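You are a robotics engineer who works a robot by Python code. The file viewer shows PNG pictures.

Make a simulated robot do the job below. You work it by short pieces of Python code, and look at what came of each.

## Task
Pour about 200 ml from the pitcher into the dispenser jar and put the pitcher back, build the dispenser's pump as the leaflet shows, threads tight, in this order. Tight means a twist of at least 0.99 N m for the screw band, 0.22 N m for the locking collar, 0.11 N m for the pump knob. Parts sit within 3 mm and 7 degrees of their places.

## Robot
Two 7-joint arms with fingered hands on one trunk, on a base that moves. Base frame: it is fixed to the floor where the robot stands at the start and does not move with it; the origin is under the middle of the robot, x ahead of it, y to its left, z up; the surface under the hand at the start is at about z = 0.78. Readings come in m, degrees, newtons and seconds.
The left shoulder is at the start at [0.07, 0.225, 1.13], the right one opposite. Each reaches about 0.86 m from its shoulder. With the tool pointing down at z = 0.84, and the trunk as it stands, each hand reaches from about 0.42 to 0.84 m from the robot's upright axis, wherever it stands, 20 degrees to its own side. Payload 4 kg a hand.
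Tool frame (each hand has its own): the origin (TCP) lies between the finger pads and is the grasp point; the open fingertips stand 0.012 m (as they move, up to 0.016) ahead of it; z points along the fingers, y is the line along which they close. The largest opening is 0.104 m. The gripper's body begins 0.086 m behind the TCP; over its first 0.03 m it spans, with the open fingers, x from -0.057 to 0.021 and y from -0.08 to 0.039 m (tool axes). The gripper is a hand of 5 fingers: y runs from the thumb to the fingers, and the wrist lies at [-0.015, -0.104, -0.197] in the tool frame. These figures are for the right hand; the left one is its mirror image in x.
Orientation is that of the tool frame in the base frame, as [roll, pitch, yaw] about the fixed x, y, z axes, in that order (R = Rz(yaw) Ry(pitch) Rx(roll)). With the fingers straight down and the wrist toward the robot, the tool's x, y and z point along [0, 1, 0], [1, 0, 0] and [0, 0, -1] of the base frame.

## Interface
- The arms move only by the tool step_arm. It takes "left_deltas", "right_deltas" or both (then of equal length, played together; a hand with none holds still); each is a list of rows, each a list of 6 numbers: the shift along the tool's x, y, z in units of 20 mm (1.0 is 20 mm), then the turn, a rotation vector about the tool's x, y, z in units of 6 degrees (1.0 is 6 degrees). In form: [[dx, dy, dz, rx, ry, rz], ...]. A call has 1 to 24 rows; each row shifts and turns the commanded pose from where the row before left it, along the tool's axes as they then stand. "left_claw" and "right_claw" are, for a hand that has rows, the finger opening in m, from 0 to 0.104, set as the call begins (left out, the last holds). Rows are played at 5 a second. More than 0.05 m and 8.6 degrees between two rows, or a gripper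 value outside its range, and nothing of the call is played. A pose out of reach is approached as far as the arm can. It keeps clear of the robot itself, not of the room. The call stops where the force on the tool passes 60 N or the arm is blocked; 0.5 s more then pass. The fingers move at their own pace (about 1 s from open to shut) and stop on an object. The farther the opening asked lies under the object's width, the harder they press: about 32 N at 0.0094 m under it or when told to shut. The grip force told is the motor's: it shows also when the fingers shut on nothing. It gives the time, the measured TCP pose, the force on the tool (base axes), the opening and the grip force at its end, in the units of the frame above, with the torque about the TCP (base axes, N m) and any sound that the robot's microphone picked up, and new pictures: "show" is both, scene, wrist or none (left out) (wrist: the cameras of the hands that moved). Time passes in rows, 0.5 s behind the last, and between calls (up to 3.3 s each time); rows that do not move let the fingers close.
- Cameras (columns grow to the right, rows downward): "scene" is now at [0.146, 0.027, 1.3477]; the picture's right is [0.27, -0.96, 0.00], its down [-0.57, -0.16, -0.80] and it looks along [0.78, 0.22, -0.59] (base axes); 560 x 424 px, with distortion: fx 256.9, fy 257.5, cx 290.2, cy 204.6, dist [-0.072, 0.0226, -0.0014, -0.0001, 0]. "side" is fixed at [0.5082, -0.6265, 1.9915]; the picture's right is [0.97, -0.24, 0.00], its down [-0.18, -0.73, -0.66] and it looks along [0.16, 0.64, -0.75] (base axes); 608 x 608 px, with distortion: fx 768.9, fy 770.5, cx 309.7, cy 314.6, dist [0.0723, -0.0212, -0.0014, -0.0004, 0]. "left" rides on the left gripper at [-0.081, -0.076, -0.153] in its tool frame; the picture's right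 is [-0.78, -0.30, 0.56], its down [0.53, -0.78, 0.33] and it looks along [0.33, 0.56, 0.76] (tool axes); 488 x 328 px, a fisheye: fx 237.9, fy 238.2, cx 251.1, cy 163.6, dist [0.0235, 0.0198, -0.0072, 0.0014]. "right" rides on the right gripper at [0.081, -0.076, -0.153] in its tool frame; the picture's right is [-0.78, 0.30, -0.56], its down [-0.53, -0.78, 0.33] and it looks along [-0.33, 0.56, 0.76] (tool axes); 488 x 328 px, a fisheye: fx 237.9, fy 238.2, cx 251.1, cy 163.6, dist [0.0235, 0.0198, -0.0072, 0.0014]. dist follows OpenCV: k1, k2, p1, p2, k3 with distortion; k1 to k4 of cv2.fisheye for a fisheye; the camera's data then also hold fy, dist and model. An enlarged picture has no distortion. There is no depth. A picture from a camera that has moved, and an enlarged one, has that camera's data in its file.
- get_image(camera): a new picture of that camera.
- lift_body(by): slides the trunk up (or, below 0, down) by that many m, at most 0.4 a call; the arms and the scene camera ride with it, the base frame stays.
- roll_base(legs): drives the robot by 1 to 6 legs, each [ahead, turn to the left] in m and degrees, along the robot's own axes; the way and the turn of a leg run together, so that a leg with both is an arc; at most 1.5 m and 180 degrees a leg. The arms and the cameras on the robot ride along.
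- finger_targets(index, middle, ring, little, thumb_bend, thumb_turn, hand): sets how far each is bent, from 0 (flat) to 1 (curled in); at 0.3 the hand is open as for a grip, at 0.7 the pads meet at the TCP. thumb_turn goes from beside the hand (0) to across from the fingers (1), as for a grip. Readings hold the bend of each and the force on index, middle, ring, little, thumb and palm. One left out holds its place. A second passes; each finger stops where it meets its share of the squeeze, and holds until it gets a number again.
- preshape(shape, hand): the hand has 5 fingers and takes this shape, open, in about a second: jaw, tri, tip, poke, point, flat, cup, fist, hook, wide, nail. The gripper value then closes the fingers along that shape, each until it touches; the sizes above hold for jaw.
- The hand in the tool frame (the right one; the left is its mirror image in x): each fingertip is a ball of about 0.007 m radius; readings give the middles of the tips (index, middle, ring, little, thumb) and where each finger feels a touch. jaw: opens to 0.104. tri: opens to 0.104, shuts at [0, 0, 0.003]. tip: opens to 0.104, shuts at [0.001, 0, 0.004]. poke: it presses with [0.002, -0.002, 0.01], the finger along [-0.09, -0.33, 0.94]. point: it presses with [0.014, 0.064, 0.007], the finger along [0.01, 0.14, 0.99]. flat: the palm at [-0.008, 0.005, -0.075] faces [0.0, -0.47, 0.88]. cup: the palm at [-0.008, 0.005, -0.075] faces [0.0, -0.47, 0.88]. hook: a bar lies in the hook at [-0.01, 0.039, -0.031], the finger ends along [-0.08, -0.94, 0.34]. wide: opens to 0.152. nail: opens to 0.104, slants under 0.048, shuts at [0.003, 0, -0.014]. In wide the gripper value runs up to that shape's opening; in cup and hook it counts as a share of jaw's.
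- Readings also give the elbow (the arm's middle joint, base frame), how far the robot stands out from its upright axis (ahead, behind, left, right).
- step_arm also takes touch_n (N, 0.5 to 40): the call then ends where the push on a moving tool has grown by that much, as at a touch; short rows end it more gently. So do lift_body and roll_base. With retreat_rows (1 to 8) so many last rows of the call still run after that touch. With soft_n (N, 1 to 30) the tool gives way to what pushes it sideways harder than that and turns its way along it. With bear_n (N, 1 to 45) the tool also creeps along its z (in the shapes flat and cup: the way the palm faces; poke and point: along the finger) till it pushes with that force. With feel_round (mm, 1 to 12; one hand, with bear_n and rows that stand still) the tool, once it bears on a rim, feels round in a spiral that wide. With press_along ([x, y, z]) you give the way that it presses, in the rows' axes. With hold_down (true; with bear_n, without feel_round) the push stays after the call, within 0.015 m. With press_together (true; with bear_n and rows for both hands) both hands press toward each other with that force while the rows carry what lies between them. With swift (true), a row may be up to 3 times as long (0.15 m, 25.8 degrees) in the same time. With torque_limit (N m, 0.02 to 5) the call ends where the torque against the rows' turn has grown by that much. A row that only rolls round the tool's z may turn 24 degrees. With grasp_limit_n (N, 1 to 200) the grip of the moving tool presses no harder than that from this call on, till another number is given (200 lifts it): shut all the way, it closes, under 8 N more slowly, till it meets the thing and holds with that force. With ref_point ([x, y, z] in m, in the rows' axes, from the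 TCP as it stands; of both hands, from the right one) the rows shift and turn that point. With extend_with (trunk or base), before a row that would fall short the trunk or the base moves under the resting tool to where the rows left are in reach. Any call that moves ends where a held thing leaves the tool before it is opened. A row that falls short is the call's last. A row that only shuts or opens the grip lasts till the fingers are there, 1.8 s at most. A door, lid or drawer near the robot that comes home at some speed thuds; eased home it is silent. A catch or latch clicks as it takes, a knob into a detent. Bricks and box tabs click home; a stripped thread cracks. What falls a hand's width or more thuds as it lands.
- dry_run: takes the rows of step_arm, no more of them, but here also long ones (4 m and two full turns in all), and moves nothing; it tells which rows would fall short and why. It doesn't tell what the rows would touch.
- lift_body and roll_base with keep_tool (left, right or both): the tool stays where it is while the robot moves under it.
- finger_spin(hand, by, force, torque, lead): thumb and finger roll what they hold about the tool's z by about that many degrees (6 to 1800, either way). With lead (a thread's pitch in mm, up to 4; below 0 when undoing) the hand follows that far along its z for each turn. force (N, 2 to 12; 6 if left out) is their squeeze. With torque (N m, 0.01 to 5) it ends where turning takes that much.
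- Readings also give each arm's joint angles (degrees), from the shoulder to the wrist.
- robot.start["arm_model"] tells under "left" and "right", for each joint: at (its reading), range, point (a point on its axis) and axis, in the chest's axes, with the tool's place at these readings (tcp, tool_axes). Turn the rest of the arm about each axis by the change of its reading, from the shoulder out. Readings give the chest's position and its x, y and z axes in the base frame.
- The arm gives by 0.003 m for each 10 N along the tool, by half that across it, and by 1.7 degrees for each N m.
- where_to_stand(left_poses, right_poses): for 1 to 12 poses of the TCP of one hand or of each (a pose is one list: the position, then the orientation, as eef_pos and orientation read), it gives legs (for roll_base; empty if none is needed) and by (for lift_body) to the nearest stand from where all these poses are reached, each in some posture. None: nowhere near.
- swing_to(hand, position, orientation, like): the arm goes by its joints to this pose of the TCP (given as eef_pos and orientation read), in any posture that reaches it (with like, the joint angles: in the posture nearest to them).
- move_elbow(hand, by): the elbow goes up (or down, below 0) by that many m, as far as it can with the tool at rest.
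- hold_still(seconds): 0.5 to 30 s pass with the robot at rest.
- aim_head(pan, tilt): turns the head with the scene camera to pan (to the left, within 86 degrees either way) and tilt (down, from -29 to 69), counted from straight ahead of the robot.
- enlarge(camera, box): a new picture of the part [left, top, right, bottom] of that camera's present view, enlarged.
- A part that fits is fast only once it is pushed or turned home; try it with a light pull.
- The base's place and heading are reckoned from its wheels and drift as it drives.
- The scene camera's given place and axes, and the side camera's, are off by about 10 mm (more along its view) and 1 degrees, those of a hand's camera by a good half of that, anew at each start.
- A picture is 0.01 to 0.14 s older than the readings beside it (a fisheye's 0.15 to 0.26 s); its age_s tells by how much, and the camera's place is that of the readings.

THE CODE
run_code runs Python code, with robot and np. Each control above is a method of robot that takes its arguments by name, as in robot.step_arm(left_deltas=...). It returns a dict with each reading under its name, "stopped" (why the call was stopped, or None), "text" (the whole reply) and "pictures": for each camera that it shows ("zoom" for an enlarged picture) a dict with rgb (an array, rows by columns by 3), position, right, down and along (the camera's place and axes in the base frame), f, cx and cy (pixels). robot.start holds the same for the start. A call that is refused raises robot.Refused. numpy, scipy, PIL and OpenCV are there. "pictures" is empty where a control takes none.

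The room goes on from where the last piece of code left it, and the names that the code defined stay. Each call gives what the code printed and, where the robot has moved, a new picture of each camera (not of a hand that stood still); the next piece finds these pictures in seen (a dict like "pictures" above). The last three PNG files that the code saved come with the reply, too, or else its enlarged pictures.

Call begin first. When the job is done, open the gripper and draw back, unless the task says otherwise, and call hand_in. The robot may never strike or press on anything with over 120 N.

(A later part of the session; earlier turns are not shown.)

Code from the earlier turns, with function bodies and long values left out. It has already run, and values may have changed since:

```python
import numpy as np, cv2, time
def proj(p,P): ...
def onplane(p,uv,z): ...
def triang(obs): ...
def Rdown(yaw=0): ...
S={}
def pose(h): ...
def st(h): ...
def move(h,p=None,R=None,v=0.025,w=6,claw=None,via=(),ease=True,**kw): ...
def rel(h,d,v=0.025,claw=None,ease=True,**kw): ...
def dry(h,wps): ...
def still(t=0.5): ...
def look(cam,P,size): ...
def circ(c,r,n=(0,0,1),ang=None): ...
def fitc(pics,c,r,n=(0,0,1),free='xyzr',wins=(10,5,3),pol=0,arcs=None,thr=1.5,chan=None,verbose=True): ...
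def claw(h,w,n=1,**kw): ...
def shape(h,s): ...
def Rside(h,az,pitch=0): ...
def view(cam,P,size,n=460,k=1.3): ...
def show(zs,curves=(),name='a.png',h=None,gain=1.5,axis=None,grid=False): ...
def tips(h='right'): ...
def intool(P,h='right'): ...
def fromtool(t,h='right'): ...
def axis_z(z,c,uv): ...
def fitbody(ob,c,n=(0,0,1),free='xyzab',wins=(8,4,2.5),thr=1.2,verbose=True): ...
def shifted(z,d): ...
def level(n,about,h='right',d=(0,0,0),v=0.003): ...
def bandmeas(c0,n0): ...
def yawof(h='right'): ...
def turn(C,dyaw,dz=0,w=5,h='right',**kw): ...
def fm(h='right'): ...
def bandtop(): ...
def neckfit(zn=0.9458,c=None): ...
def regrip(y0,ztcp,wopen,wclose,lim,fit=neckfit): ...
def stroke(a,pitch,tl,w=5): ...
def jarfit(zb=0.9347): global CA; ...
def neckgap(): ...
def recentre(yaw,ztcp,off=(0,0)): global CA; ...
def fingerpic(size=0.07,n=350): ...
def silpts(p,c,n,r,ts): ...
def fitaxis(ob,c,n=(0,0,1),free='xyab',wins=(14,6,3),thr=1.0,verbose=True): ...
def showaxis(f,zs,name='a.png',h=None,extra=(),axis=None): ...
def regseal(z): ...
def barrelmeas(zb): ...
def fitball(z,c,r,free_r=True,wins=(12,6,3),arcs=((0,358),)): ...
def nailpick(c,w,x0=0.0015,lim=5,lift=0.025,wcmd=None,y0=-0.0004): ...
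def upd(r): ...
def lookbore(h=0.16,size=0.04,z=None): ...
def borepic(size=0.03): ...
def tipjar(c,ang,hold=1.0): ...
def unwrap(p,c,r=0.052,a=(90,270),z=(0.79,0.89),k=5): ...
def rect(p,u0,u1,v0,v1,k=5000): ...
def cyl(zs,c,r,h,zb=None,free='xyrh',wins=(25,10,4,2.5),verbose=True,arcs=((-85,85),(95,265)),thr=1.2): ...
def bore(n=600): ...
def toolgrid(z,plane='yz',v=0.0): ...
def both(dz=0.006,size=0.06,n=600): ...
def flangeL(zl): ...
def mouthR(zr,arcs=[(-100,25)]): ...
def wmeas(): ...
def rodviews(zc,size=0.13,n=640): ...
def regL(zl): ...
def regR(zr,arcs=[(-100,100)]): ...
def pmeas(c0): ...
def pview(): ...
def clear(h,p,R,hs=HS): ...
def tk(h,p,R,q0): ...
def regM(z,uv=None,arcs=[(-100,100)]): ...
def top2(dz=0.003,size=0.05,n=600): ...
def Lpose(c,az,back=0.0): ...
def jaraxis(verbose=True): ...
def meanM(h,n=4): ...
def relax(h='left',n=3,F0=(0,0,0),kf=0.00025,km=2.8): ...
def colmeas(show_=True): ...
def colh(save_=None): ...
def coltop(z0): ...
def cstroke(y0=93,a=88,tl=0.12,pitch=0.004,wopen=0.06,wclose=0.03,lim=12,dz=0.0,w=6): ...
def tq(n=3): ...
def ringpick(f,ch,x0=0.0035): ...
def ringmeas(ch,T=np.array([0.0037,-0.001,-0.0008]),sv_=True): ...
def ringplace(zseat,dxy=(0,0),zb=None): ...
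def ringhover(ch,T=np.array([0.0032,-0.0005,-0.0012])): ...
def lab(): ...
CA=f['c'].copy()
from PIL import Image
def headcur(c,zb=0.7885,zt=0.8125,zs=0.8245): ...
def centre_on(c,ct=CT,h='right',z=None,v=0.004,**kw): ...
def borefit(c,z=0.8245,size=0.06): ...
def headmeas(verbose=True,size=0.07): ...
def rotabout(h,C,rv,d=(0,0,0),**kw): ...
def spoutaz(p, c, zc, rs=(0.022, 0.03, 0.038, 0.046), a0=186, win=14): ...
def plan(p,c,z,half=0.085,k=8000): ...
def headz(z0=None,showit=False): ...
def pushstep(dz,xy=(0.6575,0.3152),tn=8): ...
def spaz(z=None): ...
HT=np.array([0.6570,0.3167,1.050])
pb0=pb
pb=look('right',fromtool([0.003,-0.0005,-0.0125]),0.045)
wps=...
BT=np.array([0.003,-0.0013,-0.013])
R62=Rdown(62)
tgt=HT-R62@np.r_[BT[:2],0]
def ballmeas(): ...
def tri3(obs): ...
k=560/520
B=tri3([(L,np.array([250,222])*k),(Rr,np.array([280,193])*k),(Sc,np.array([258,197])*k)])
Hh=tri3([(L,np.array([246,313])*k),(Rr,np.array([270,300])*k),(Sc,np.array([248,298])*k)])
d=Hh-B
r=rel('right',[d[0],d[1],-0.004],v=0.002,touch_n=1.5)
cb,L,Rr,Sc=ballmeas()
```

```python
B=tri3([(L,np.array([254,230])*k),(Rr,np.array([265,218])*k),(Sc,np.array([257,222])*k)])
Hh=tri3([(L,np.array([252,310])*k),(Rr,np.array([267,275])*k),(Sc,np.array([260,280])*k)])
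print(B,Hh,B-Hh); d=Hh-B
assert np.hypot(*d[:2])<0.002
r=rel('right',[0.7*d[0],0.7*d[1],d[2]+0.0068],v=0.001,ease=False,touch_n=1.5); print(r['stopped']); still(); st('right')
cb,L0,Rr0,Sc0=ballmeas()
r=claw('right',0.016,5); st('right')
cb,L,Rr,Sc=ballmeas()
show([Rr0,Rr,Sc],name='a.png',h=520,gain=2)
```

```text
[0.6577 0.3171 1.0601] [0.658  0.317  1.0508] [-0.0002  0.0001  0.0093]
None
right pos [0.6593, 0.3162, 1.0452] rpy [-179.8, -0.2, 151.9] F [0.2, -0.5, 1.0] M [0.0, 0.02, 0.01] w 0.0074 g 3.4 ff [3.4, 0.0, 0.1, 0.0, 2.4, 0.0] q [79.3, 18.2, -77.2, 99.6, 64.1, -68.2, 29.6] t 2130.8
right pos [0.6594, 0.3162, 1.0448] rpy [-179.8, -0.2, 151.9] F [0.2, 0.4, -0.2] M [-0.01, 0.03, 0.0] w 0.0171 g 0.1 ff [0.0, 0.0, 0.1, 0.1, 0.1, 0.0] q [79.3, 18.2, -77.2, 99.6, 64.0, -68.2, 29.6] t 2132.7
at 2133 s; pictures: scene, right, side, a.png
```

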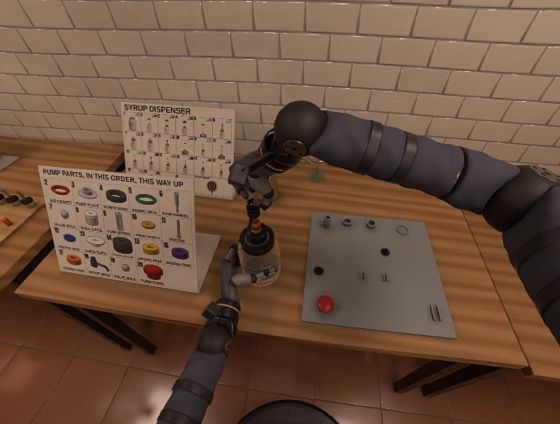

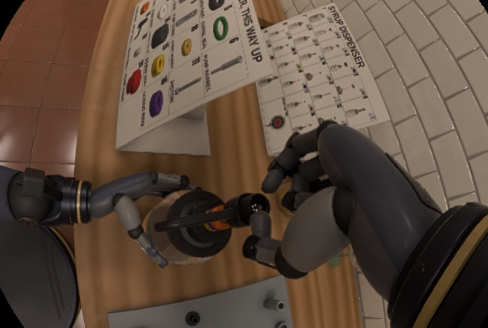

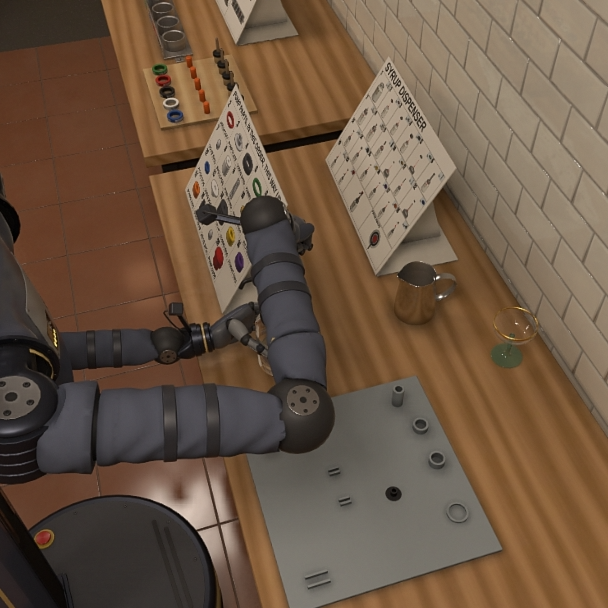

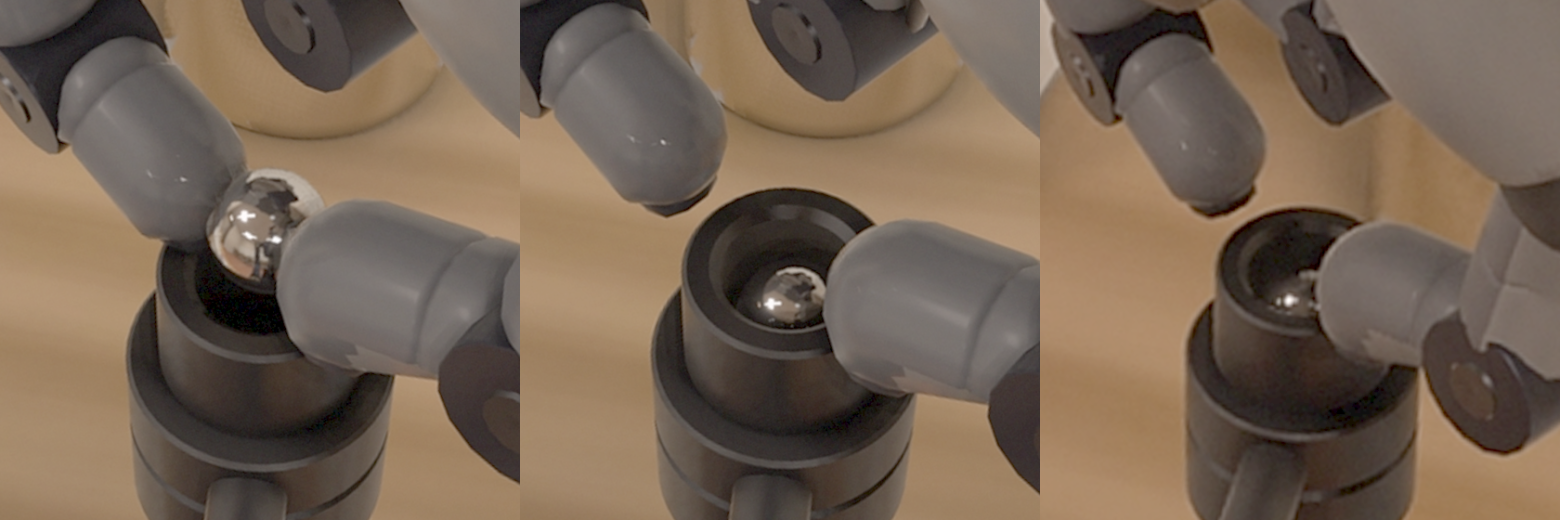

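```python
r=rel('right',[0,0,0.04],v=0.008,touch_n=3); still()
a=view('right',HT,0.05,520); b_=view('scene',HT,0.06,520); show([a,b_],name='a.png',h=520,gain=2)
r=move('right',np.array([0.60,0.12,1.0]),Rdown(45),v=0.03,via=[(np.array([0.65,0.27,1.11]),Rdown(58)),(np.array([0.61,0.14,1.09]),Rdown(45))]); print(r['stopped']); st('right')
PS=np.r_[HT[:2]+0.059*np.array([np.cos(np.radians(187)),np.sin(np.radians(187))]),1.031]; print(PS)
pl,Rl=pose('left')
for az in (-25,-15,-5,5):
    Rn=Rside('left',az,0)
    print(az,dry('left',[(pl-0.08*Rl[:,2],Rl),(pl-0.13*Rl[:,2]+[0,0,0.17],Rl),(PS-0.05*Rn[:,2],Rn),(PS,Rn)]))
```

```text
None
right pos [0.5976, 0.1191, 0.9992] rpy [179.9, 0.5, 135.0] F [0.2, -0.8, 0.6] M [0.05, 0.03, -0.01] w 0.0168 g 0.1 ff [0.0, 0.1, 0.0, 0.1, 0.1, 0.1] q [67.9, 53.1, -76.7, 135.9, 50.1, -70.9, 48.9] t 2139.3
[0.5984 0.3095 1.031 ]
-25 every row is in reach
left fingertips at the last pose, as now bent (base frame): [[0.623, 0.356, 1.035], [0.626, 0.355, 1.018], [0.622, 0.356, 1.002], [0.606, 0.365, 0.987], [0.575, 0.255, 1.029]]
-15 every row is in reach
left fingertips at the last pose, as now bent (base frame): [[0.615, 0.36, 1.035], [0.617, 0.359, 1.018], [0.614, 0.36, 1.002], [0.596, 0.366, 0.987], [0.585, 0.252, 1.029]]
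-5 every row is in reach
left fingertips at the last pose, as now bent (base frame): [[0.605, 0.361, 1.035], [0.608, 0.361, 1.018], [0.604, 0.362, 1.002], [0.586, 0.364, 0.987], [0.594, 0.25, 1.029]]
5 every row is in reach
left fingertips at the last pose, as now bent (base frame): [[0.596, 0.362, 1.035], [0.599, 0.362, 1.018], [0.595, 0.362, 1.002], [0.576, 0.361, 0.987], [0.605, 0.25, 1.029]]
at 2139 s; pictures: scene, right, side, a.png
```

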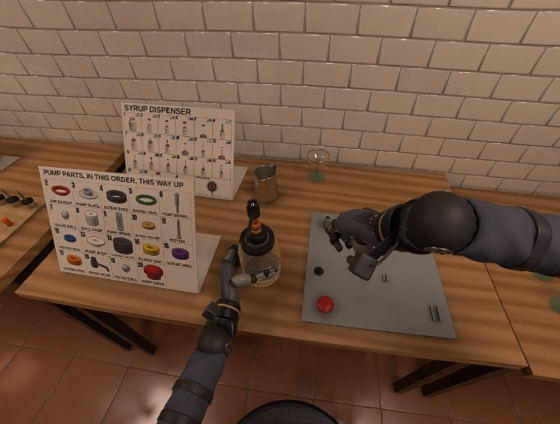

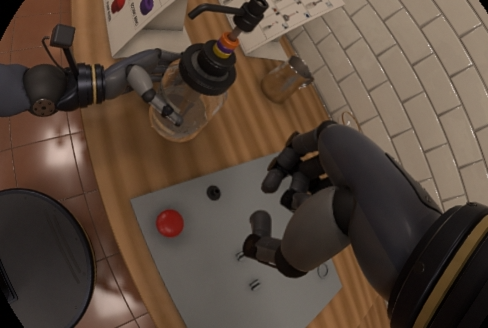

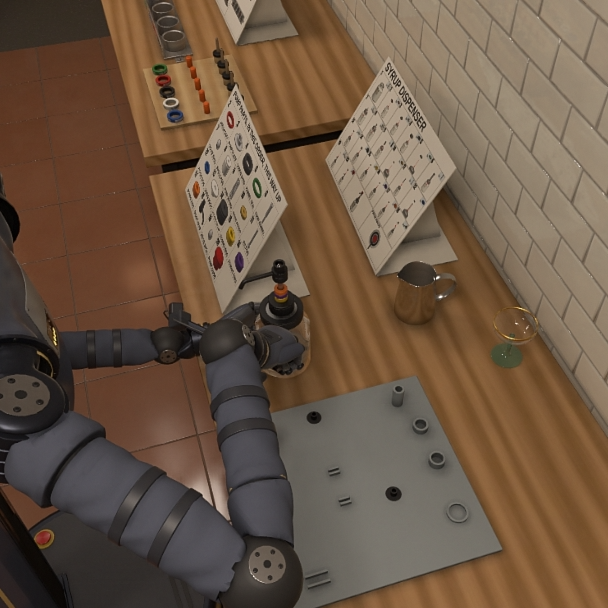

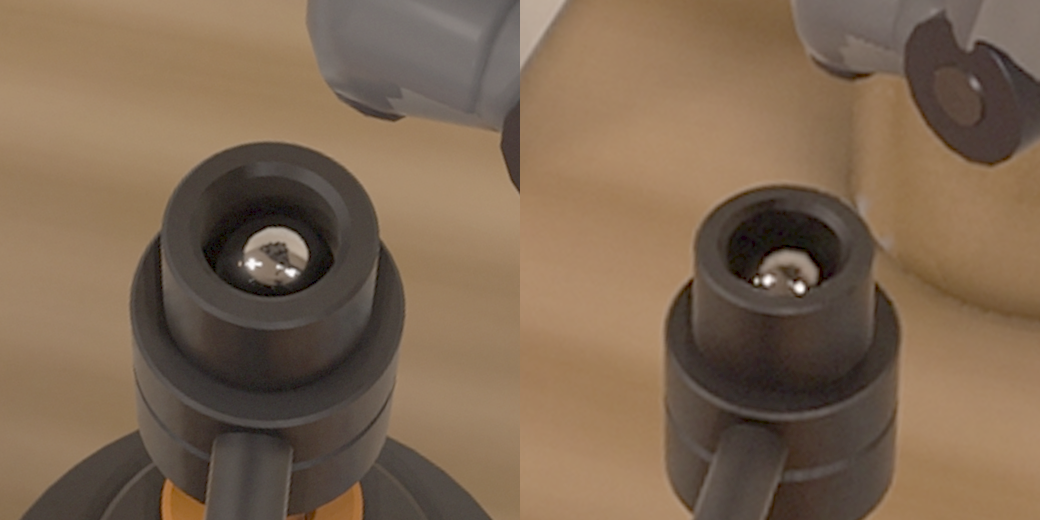

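```python
sd=seen['side']; sc=seen['scene']
for uv in [(226,313),(308,294)]: print(onplane(sd,uv,0.78))
print(triang([(sd,(287,205)),(sc,(195,180))]), triang([(sd,(226,311)),(sc,(200,294))]))
st('left'); print(tips('left'))
```

```text
[0.5897 0.4515 0.78  ]
[0.7695 0.4636 0.78  ]
(array([0.7331, 0.4736, 1.0458]), [0.014136106134750507, 0.014136106134750576]) (array([0.5938, 0.4904, 0.7438]), [0.0009822957761384092, 0.00098229577613836])
left pos [0.6557, 0.3206, 0.8627] rpy [105.8, 88.4, 69.4] F [0.0, 1.7, -7.8] M [-0.02, -0.14, 0.05] w 0.0903 g 31.9 ff [27.5, 18.0, 5.1, 0.0, 50.2, 0.1] q [-15.1, -0.7, -11.8, 94.6, 8.5, 11.0, 76.4] t 2139.3
[[-0.0053  0.0544  0.0022]
 [ 0.0121  0.0539  0.0053]
 [ 0.0276  0.054   0.0008]
 [ 0.0427  0.0544 -0.0179]
 [ 0.0009 -0.0583  0.0014]]
at 2139 s; pictures: none, as the robot has not moved
```

```python
relax('left',2,F0=(0,0,-7.6))
claw('left',0.152,8); still(); st('left')
pl,Rl=pose('left')
print(dry('left',[(pl+[-0.09,0,0.0],Rl)]))
r=rel('left',[-0.09,0,0.0],v=0.01,touch_n=3); print(r['stopped']); still(); st('left')
Lz=look('left',np.r_[CA[:2],0.86],0.18); Sz=look('scene',np.r_[CA[:2],0.86],0.18)
im=np.vstack([unwrap(p,CA,z=(0.82,0.885),k=7) for p in (Lz,Sz)]); Image.fromarray(im).save('b.png')
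show([Lz,Sz],name='a.png',h=520)
```

```text
F [-0.39  1.17  0.39] M [-0.035 -0.085  0.035]
  F [ 1.19  0.52 -0.61] M [-0.04  -0.105  0.015]
left pos [0.6555, 0.3205, 0.863] rpy [91.0, 88.0, 54.6] F [0.1, -0.1, 0.3] M [0.01, 0.03, -0.02] w 0.1517 g 0.1 ff [0.0, 0.0, 0.1, 0.0, 0.0, 0.1] q [-15.0, -0.5, -11.9, 94.1, 8.6, 11.9, 76.5] t 2146.1
every row is in reach
left fingertips at the last pose, as now bent (base frame): [[0.603, 0.394, 0.87], [0.605, 0.394, 0.853], [0.602, 0.397, 0.836], [0.583, 0.404, 0.818], [0.505, 0.261, 0.859]]
None
left pos [0.5669, 0.3194, 0.8631] rpy [91.0, 88.0, 54.6] F [0.3, 0.1, 0.2] M [0.02, -0.01, 0.01] w 0.1517 g 0.1 ff [0.1, 0.0, 0.1, 0.0, 0.0, 0.1] q [-29.3, 3.2, -12.5, 103.4, 9.4, 17.4, 76.1] t 2150.7
at 2151 s; pictures: scene, left, side, b.png, a.png
```

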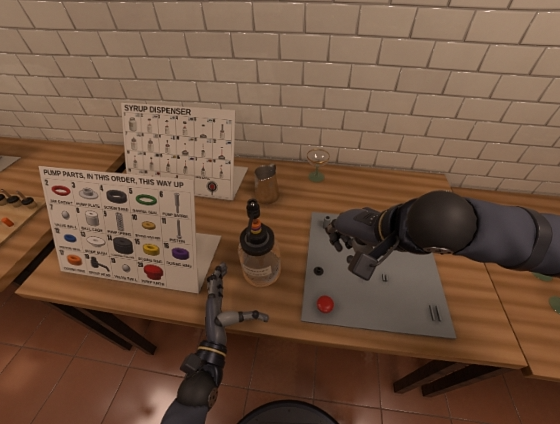

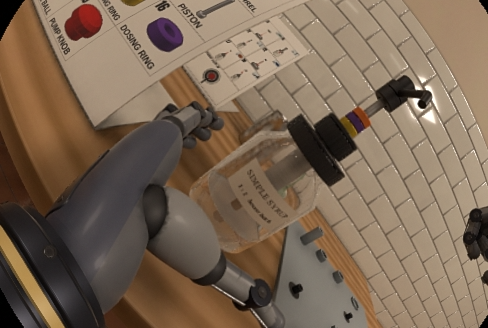

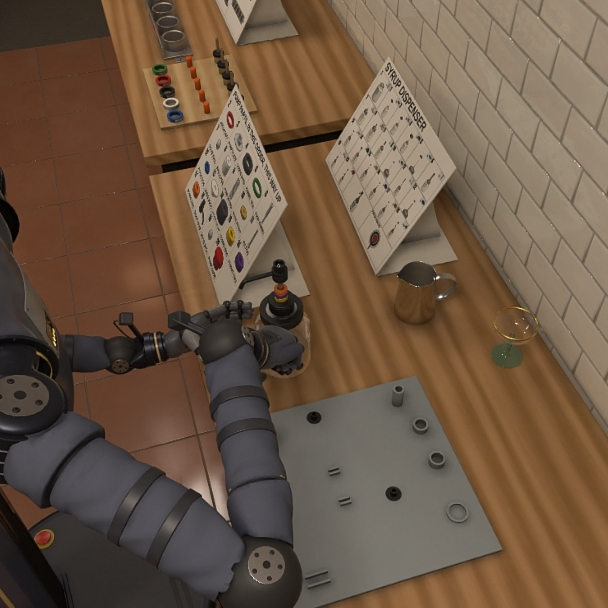

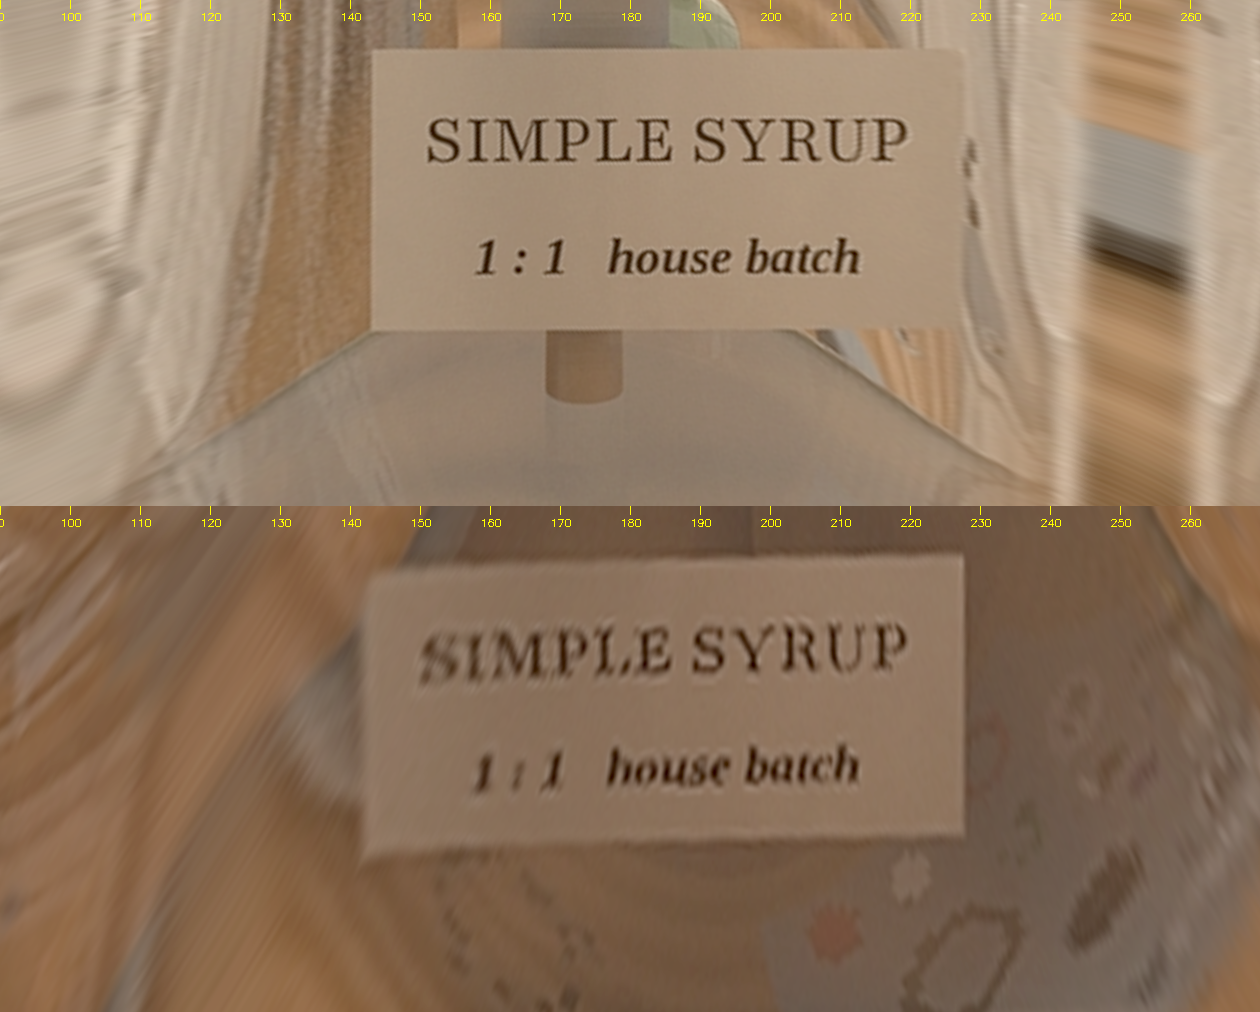

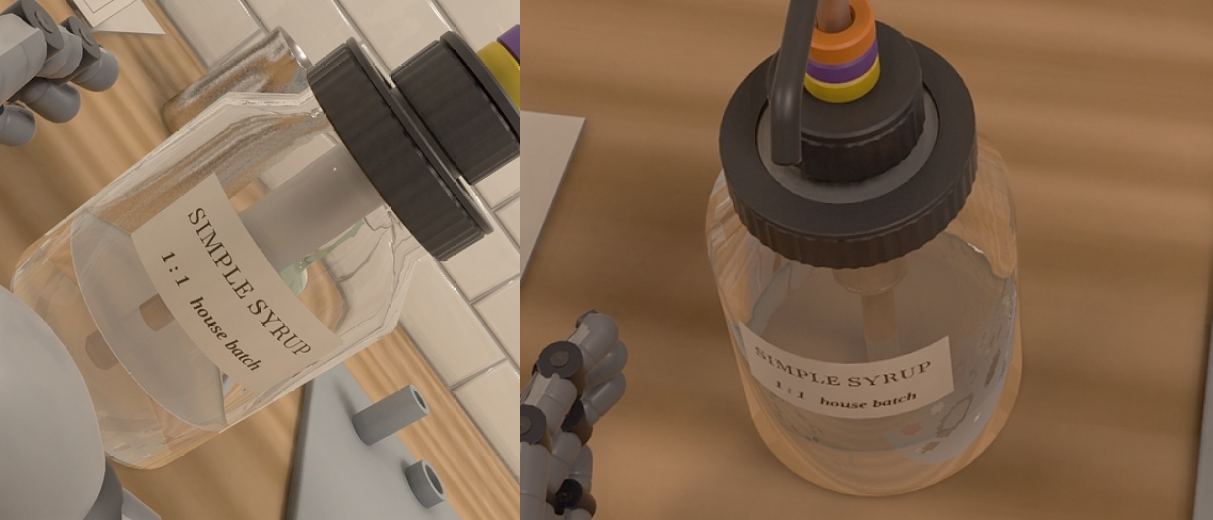

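```python
LABAZ=185.3
shape('left','tri'); claw('left',0.04,4); st('left')
RLs=Rside('left',-5,0)
PS=np.r_[HT[:2]+0.058*np.array([np.cos(np.radians(186.5)),np.sin(np.radians(186.5))]),1.031]
pl,Rl=pose('left')
wl=[(np.array([0.55,0.318,0.93]),Rside('left',-28,0)),(np.array([0.55,0.315,1.031]),Rside('left',-15,0)),(PS-0.045*RLs[:,2],RLs)]
print(dry('left',wl))
r=move('left',wl[-1][0],RLs,v=0.02,via=wl[:-1],touch_n=5); print(r['stopped']); move('left',wl[-1][0],RLs,v=0.004); still(); st('left'); print(tips('left'))
a=view('left',np.r_[HT[:2],1.03]+[-0.035,0,0],0.13,600); b_=view('scene',np.r_[HT[:2],1.03]+[-0.05,0,0],0.16,600);c=view('side',np.r_[HT[:2],1.03]+[-0.05,0,0],0.16,600)
show([a,b_,c],name='a.png',h=520,gain=1.8)
```

```text
left pos [0.567, 0.3194, 0.8631] rpy [91.0, 88.0, 54.6] F [-0.3, 0.4, 0.0] M [0.01, 0.01, 0.02] w 0.0397 g 0.1 ff [0.0, 0.0, 0.0, 0.0, 0.0, 0.1] q [-29.3, 3.2, -12.5, 103.4, 9.4, 17.4, 76.1] t 2153.8
every row is in reach
left fingertips at the last pose, as now bent (base frame): [[0.56, 0.342, 1.039], [0.56, 0.342, 1.021], [0.497, 0.313, 1.005], [0.491, 0.312, 0.994], [0.554, 0.287, 1.03]]
None
left pos [0.5549, 0.3149, 1.0335] rpy [-14.9, 89.7, -19.9] F [-0.3, 0.3, 0.6] M [-0.01, -0.04, 0.0] w 0.0397 g 0.0 ff [0.0, 0.1, 0.0, 0.1, 0.1, 0.0] q [-12.5, 12.4, -52.3, 128.6, 93.1, 75.2, -21.7] t 2164.7
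[[-0.0092  0.0266  0.0041]
 [ 0.0091  0.0269  0.003 ]
 [ 0.0254 -0.0073 -0.0555]
 [ 0.036  -0.0078 -0.0621]
 [ 0.0002 -0.0282  0.0029]]
at 2165 s; pictures: scene, left, side, a.png
```

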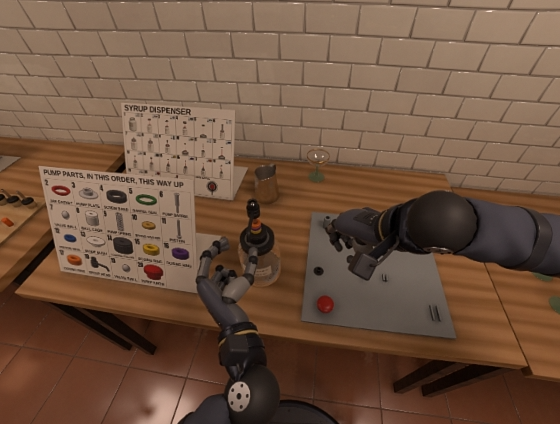

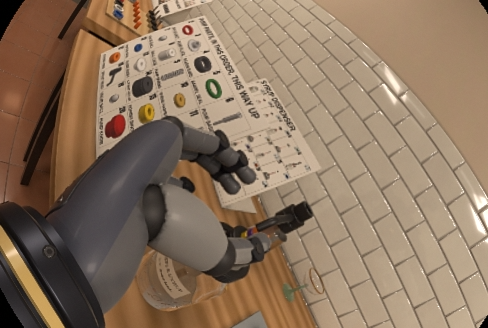

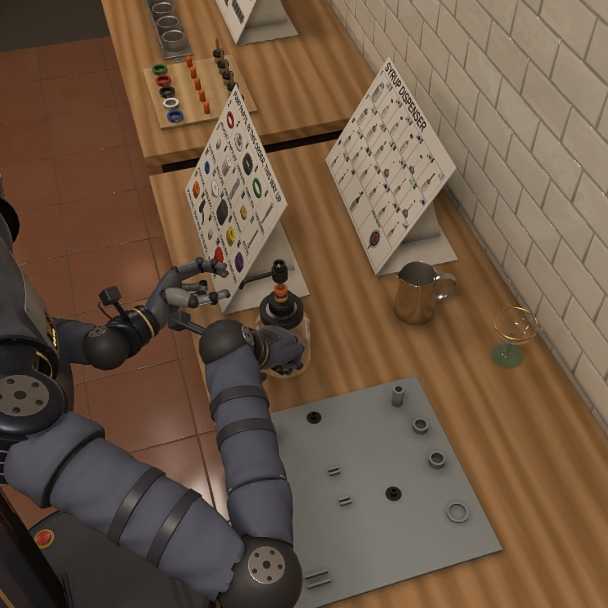

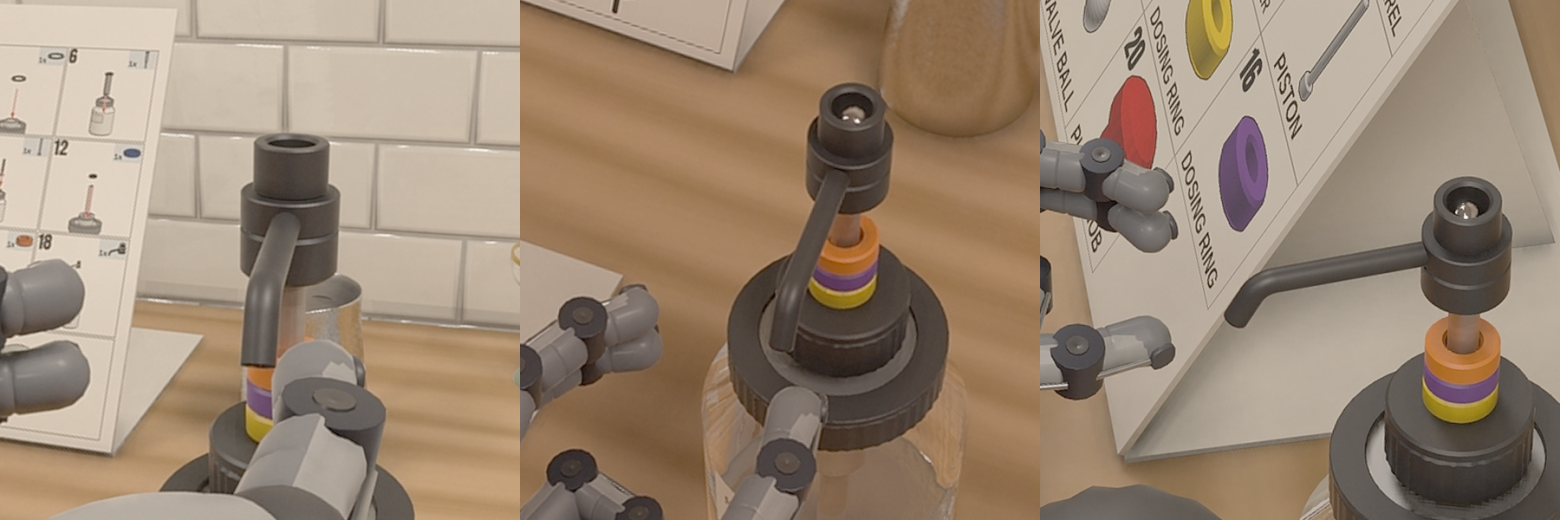

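```python
k2=600/520
P={}
for nm,u in dict(top=[(291,143),(333,105),(428,200)],root=[(285,225),(317,180),(385,255)],bend=[(262,290),(270,293),(222,283)],tip=[(258,362),(262,347),(196,320)]).items():
    P[nm]=tri3([(a,np.array(u[0])*k2),(b_,np.array(u[1])*k2),(c,np.array(u[2])*k2)]); d=P[nm]-P['top']
    print(nm,P[nm],'r %.1f az %.1f'%(1000*np.hypot(*d[:2]),np.degrees(np.arctan2(d[1],d[0]))%360), 'left px',proj(a,P[nm][None])[0]/k2, intool(P[nm],'left'))
T=tips('left')
for i in (0,1,4): print(proj(a,fromtool(T[i],'left')[None])[0]/k2,proj(b_,fromtool(T[i],'left')[None])[0]/k2,proj(c,fromtool(T[i],'left')[None])[0]/k2)
```

```text
top [0.6587 0.3172 1.0508] r 0.0 az 0.0 left px [294.549  145.3731] [-0.0168  0.0113  0.1033]
root [0.6453 0.3153 1.0306] r 13.6 az 188.1 left px [288.3834 229.7089] [0.0033 0.0083 0.09  ]
bend [0.5945 0.3072 1.0325] r 65.0 az 188.8 left px [266.4036 293.5711] [ 0.0012 -0.0042  0.0402]
tip [0.5858 0.3055 1.0187] r 73.9 az 189.1 left px [263.1605 368.0245] [ 0.015  -0.0067  0.0315]
[ 54.589  288.4972] [113.9005 310.8751] [103.566  186.4643]
[ 57.1658 374.4735] [115.3434 350.5769] [101.8244 227.649 ]
[318.3676 379.4915] [272.9138 413.9477] [100.2792 336.3986]
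at 2165 s; pictures: none, as the robot has not moved
```

```python
PT=P['top']+0.054*np.array([np.cos(np.radians(188.5)),np.sin(np.radians(188.5)),0]); PT[2]=1.032
pl,Rl=pose('left'); tg=PT-Rl@np.array([0,-0.0005,0.0035])
r=rel('left',tg-pl,v=0.006,touch_n=2); print(r['stopped']); still(); 
pl,Rl=pose('left'); r=rel('left',tg-pl,v=0.002,touch_n=2); claw('left',0.014,5,grasp_limit_n=8); still(); st('left'); print(tips('left')[[0,1,4]],intool(PT,'left'))
a=view('left',PT+[0.01,0,0],0.08,600); b_=view('scene',PT,0.08,600);c=view('side',PT,0.08,600)
show([a,b_,c],name='a.png',h=520,gain=1.8)
```

```text
None
left pos [0.6014, 0.3108, 1.0335] rpy [-14.9, 89.7, -19.9] F [-0.7, 0.1, 0.4] M [-0.01, -0.01, 0.0] w 0.0148 g 0.1 ff [0.0, 0.1, 0.0, 0.0, 0.0, 0.1] q [-5.9, 8.7, -49.3, 123.0, 98.1, 73.5, -23.3] t 2171.3
[[-0.0082  0.0142  0.0036]
 [ 0.0097  0.013   0.0037]
 [ 0.     -0.0156  0.0024]] [ 0.0015 -0.0012  0.004 ]
at 2171 s; pictures: scene, left, side, a.png
```

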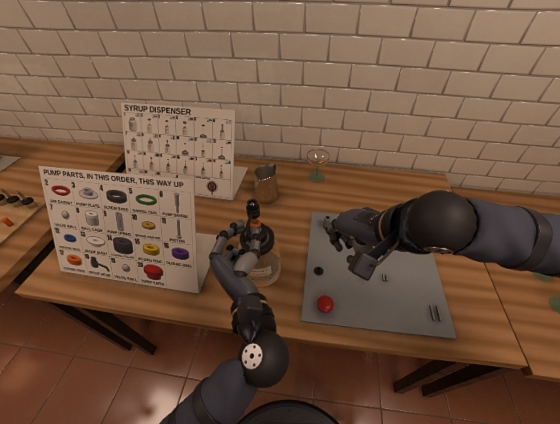

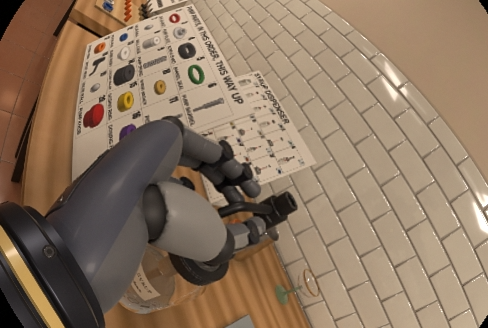

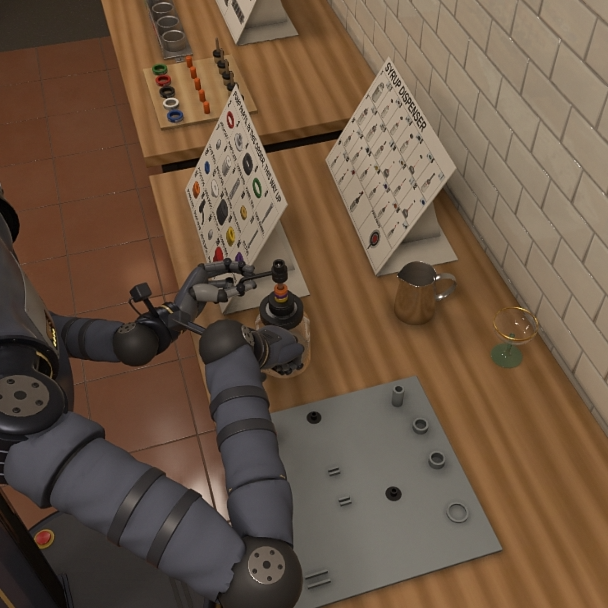

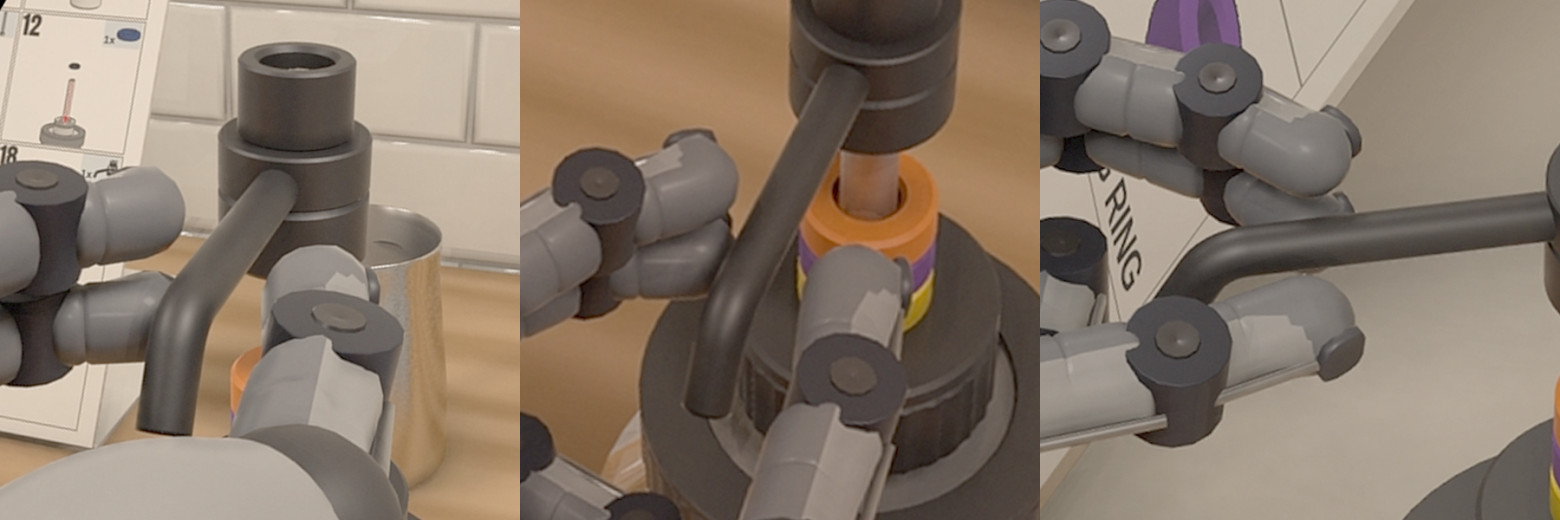

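```python
claw('left',0.002,6,grasp_limit_n=8); still(); st('left'); print(tips('left')[[0,1,4]],S.get('left_touch'),S['left_mean force'])
a=view('left',PT+[0.01,0,0],0.08,600); b_=view('scene',PT,0.08,600)
cK=np.array([0.584,0.135,0.804])
shape('right','tri'); claw('right',0.062,4)
print(dry('right',[(np.array([0.584,0.135,0.90]),Rdown(60)),(np.array([0.584,0.135,0.805]),Rdown(60))]))
r=move('right',np.array([0.584,0.135,0.86]),Rdown(60),v=0.02,touch_n=5); print(r['stopped']); move('right',np.array([0.584,0.135,0.85]),Rdown(60),v=0.005); still(); st('right')
kr0=look('right',cK,0.08)
show([a,b_,kr0],name='a.png',h=520,gain=1.8)
```

```text
left pos [0.6013, 0.3108, 1.0335] rpy [-14.9, 89.7, -19.9] F [-0.5, -0.7, 1.0] M [0.02, -0.03, 0.04] w 0.0003 g 6.0 ff [3.4, 2.6, 0.1, 0.0, 4.4, 0.0] q [-5.9, 8.7, -49.3, 123.0, 98.1, 73.5, -23.3] t 2173.9
[[-0.0092  0.0062  0.0046]
 [ 0.0085  0.0059  0.0035]
 [-0.0004 -0.0074  0.003 ]] [[-0.0044, 0.004, 0.0043], [0.0043, 0.0034, 0.0044], None, None, [-0.0003, -0.001, 0.0027]] [0.01, -0.04, 0.47]
every row is in reach
right fingertips at the last pose, as now bent (base frame): [[0.594, 0.174, 0.801], [0.609, 0.167, 0.801], [0.601, 0.118, 0.861], [0.61, 0.112, 0.867], [0.563, 0.103, 0.802]]
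None
right pos [0.5839, 0.1331, 0.8503] rpy [179.8, -0.1, 149.9] F [0.3, 0.3, 0.1] M [0.05, -0.03, 0.0] w 0.0625 g 0.0 ff [0.1, 0.0, 0.0, 0.0, 0.1, 0.1] q [52.8, 50.2, -87.6, 122.0, 36.2, -47.8, 33.4] t 2184.7
at 2185 s; pictures: scene, right, left, side, a.png
```

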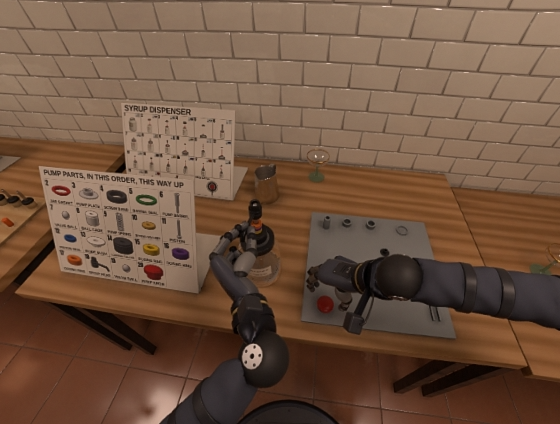

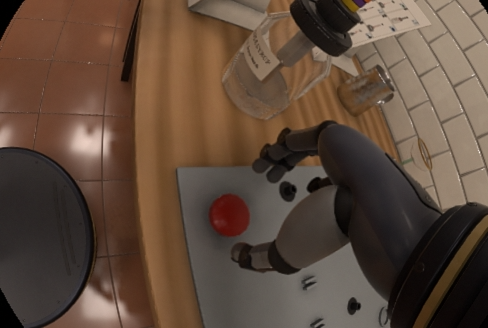

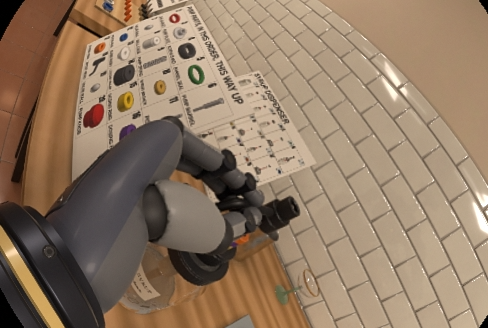

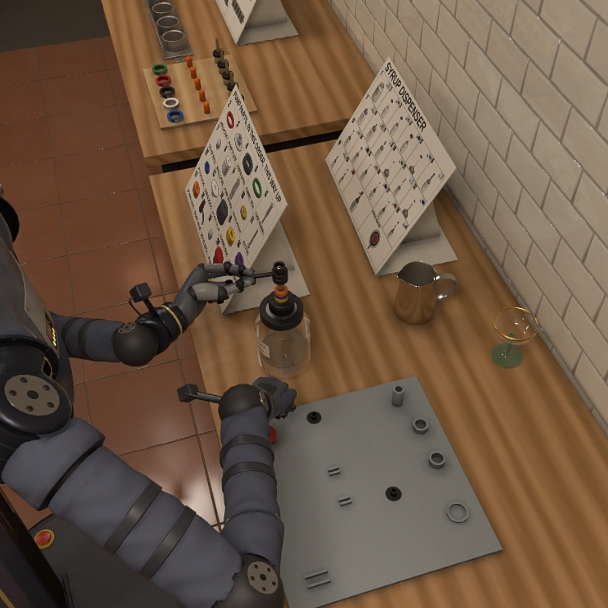

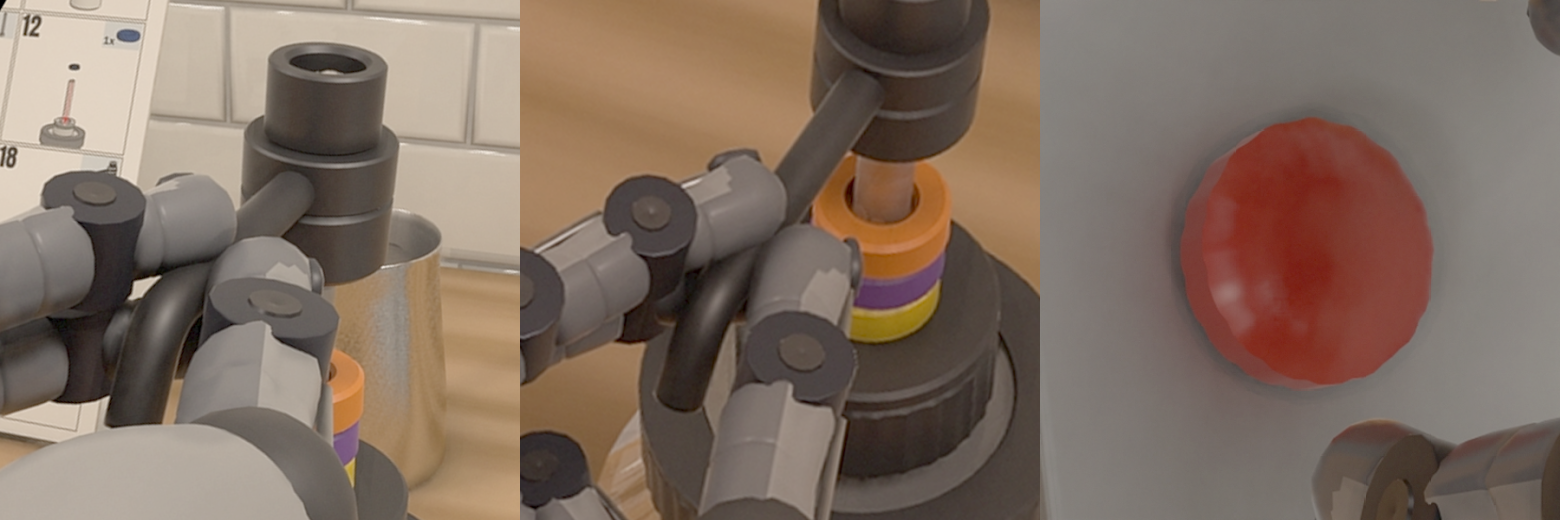

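```python
claw('left',0.006,5); still(); st('left'); print(tips('left')[[0,1,4]])
a=view('left',PT+[0.01,0,0],0.08,600); b_=view('scene',PT,0.08,600)
fk=fitc([kr0],[0.584,0.135,0.808],0.020,free='xyr',wins=(25,10,5),arcs=[(-90,90)],chan=None)
fk2=fitc([kr0],[0.584,0.135,0.801],0.021,free='xyr',wins=(25,10,5),arcs=[(100,260)],chan=None)
ks=view('scene',cK,0.07,600); kl=view('side',cK,0.07,600)
show([a,b_],name='b.png',h=520,gain=1.8)
show([kr0,ks],[fk['P'],fk2['P']],name='a.png',h=600,gain=1.8)
```

```text
left pos [0.6014, 0.3108, 1.0334] rpy [-14.9, 89.7, -19.9] F [-0.7, 0.2, 0.1] M [0.01, -0.01, 0.01] w 0.0068 g 0.0 ff [0.1, 0.1, 0.1, 0.0, 0.0, 0.0] q [-5.9, 8.8, -49.3, 122.9, 98.1, 73.5, -23.1] t 2187.2
[[-0.0087  0.01    0.0043]
 [ 0.0092  0.0095  0.0035]
 [ 0.0004 -0.0109  0.0025]]
circle c [0.5844 0.134  0.808 ] r 20.90 tilt [0. 0.] inl 62/91 med 0.53
circle c [0.5885 0.1351 0.801 ] r 21.49 tilt [0. 0.] inl 55/81 med 0.72
at 2188 s; pictures: scene, left, side, b.png, a.png
```

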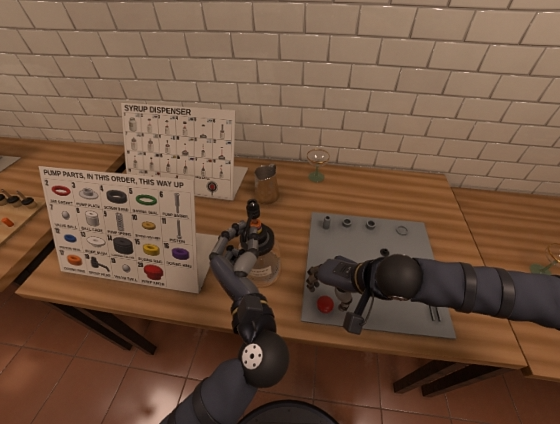

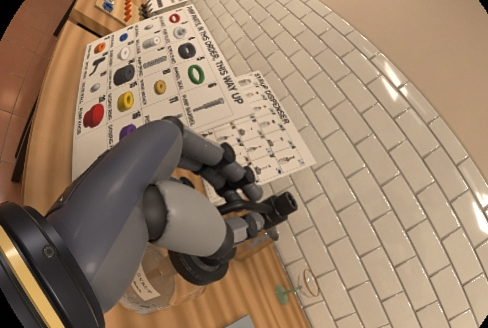

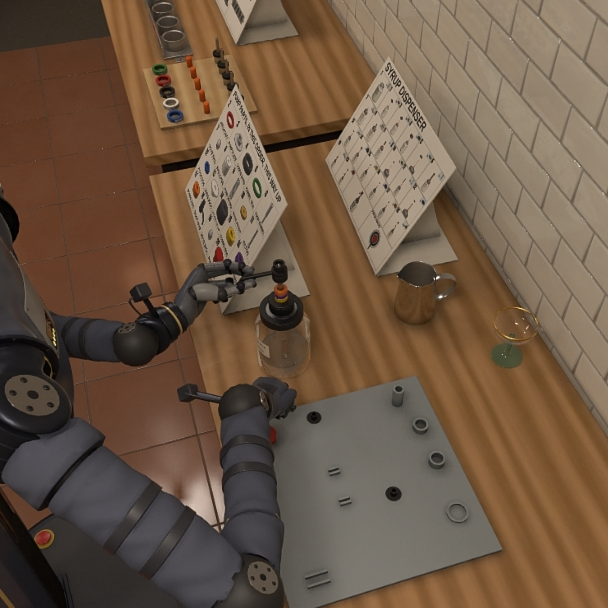

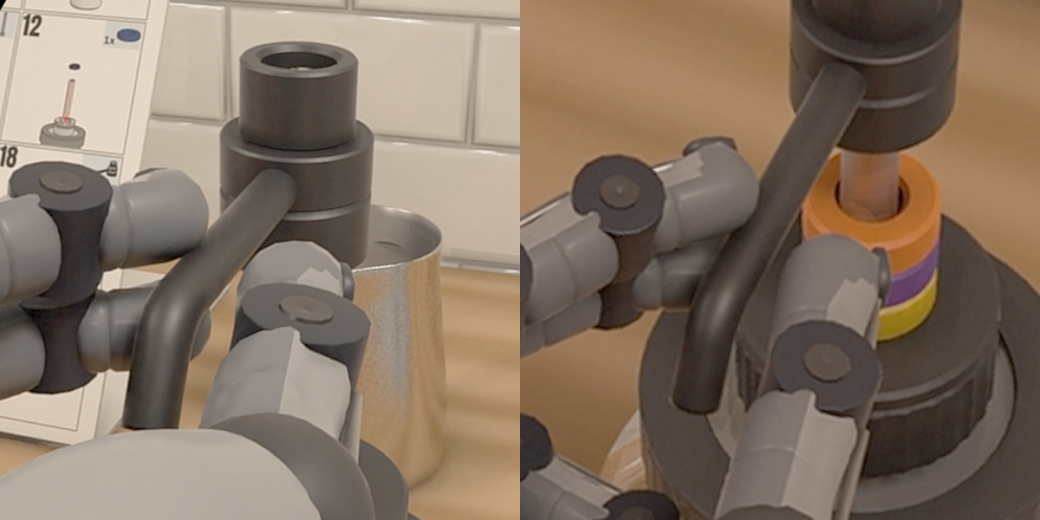

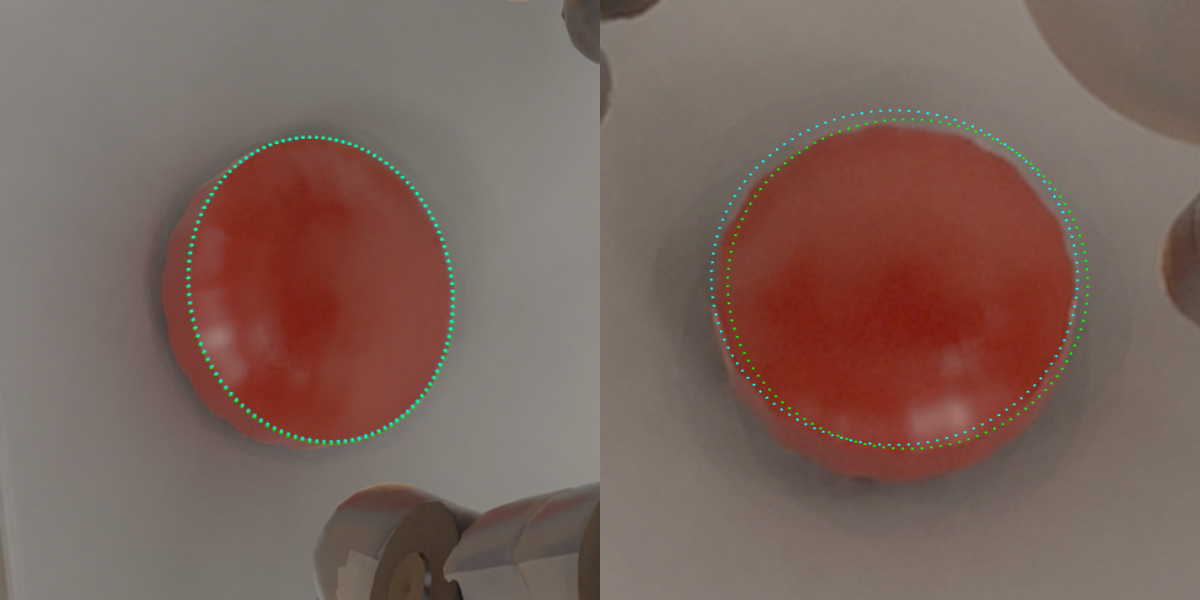

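```python
print(dry('right',[(np.array([0.5845,0.134,0.84]),Rdown(90)),(np.array([0.5845,0.134,0.805]),Rdown(90))]))
move('right',np.array([0.5845,0.134,0.84]),Rdown(90),v=0.01,w=5); still(); st('right')
kr1=look('right',cK,0.08)
fk=fitc([kr0,kr1],[0.5844,0.134,0.808],0.021,free='xyzr',wins=(10,6,4))
show([kr0,kr1],[fk['P'],circ(fk['c']-[0,0,0.007],fk['r'])],name='a.png',h=600,gain=1.8)
```

```text
every row is in reach
right fingertips at the last pose, as now bent (base frame): [[0.575, 0.173, 0.801], [0.592, 0.174, 0.801], [0.609, 0.128, 0.861], [0.62, 0.127, 0.867], [0.584, 0.096, 0.802]]
right pos [0.5844, 0.1353, 0.8404] rpy [-179.9, 0.2, -179.9] F [-0.5, 0.9, 0.1] M [0.04, 0.02, -0.05] w 0.0625 g 0.1 ff [0.0, 0.0, 0.0, 0.0, 0.0, 0.0] q [66.5, 47.9, -100.2, 111.7, 74.6, -35.2, -17.1] t 2191.2
circle c [0.5834 0.1338 0.8102] r 20.56 tilt [0. 0.] inl 184/359 med 0.99
at 2191 s; pictures: scene, right, side, a.png
```

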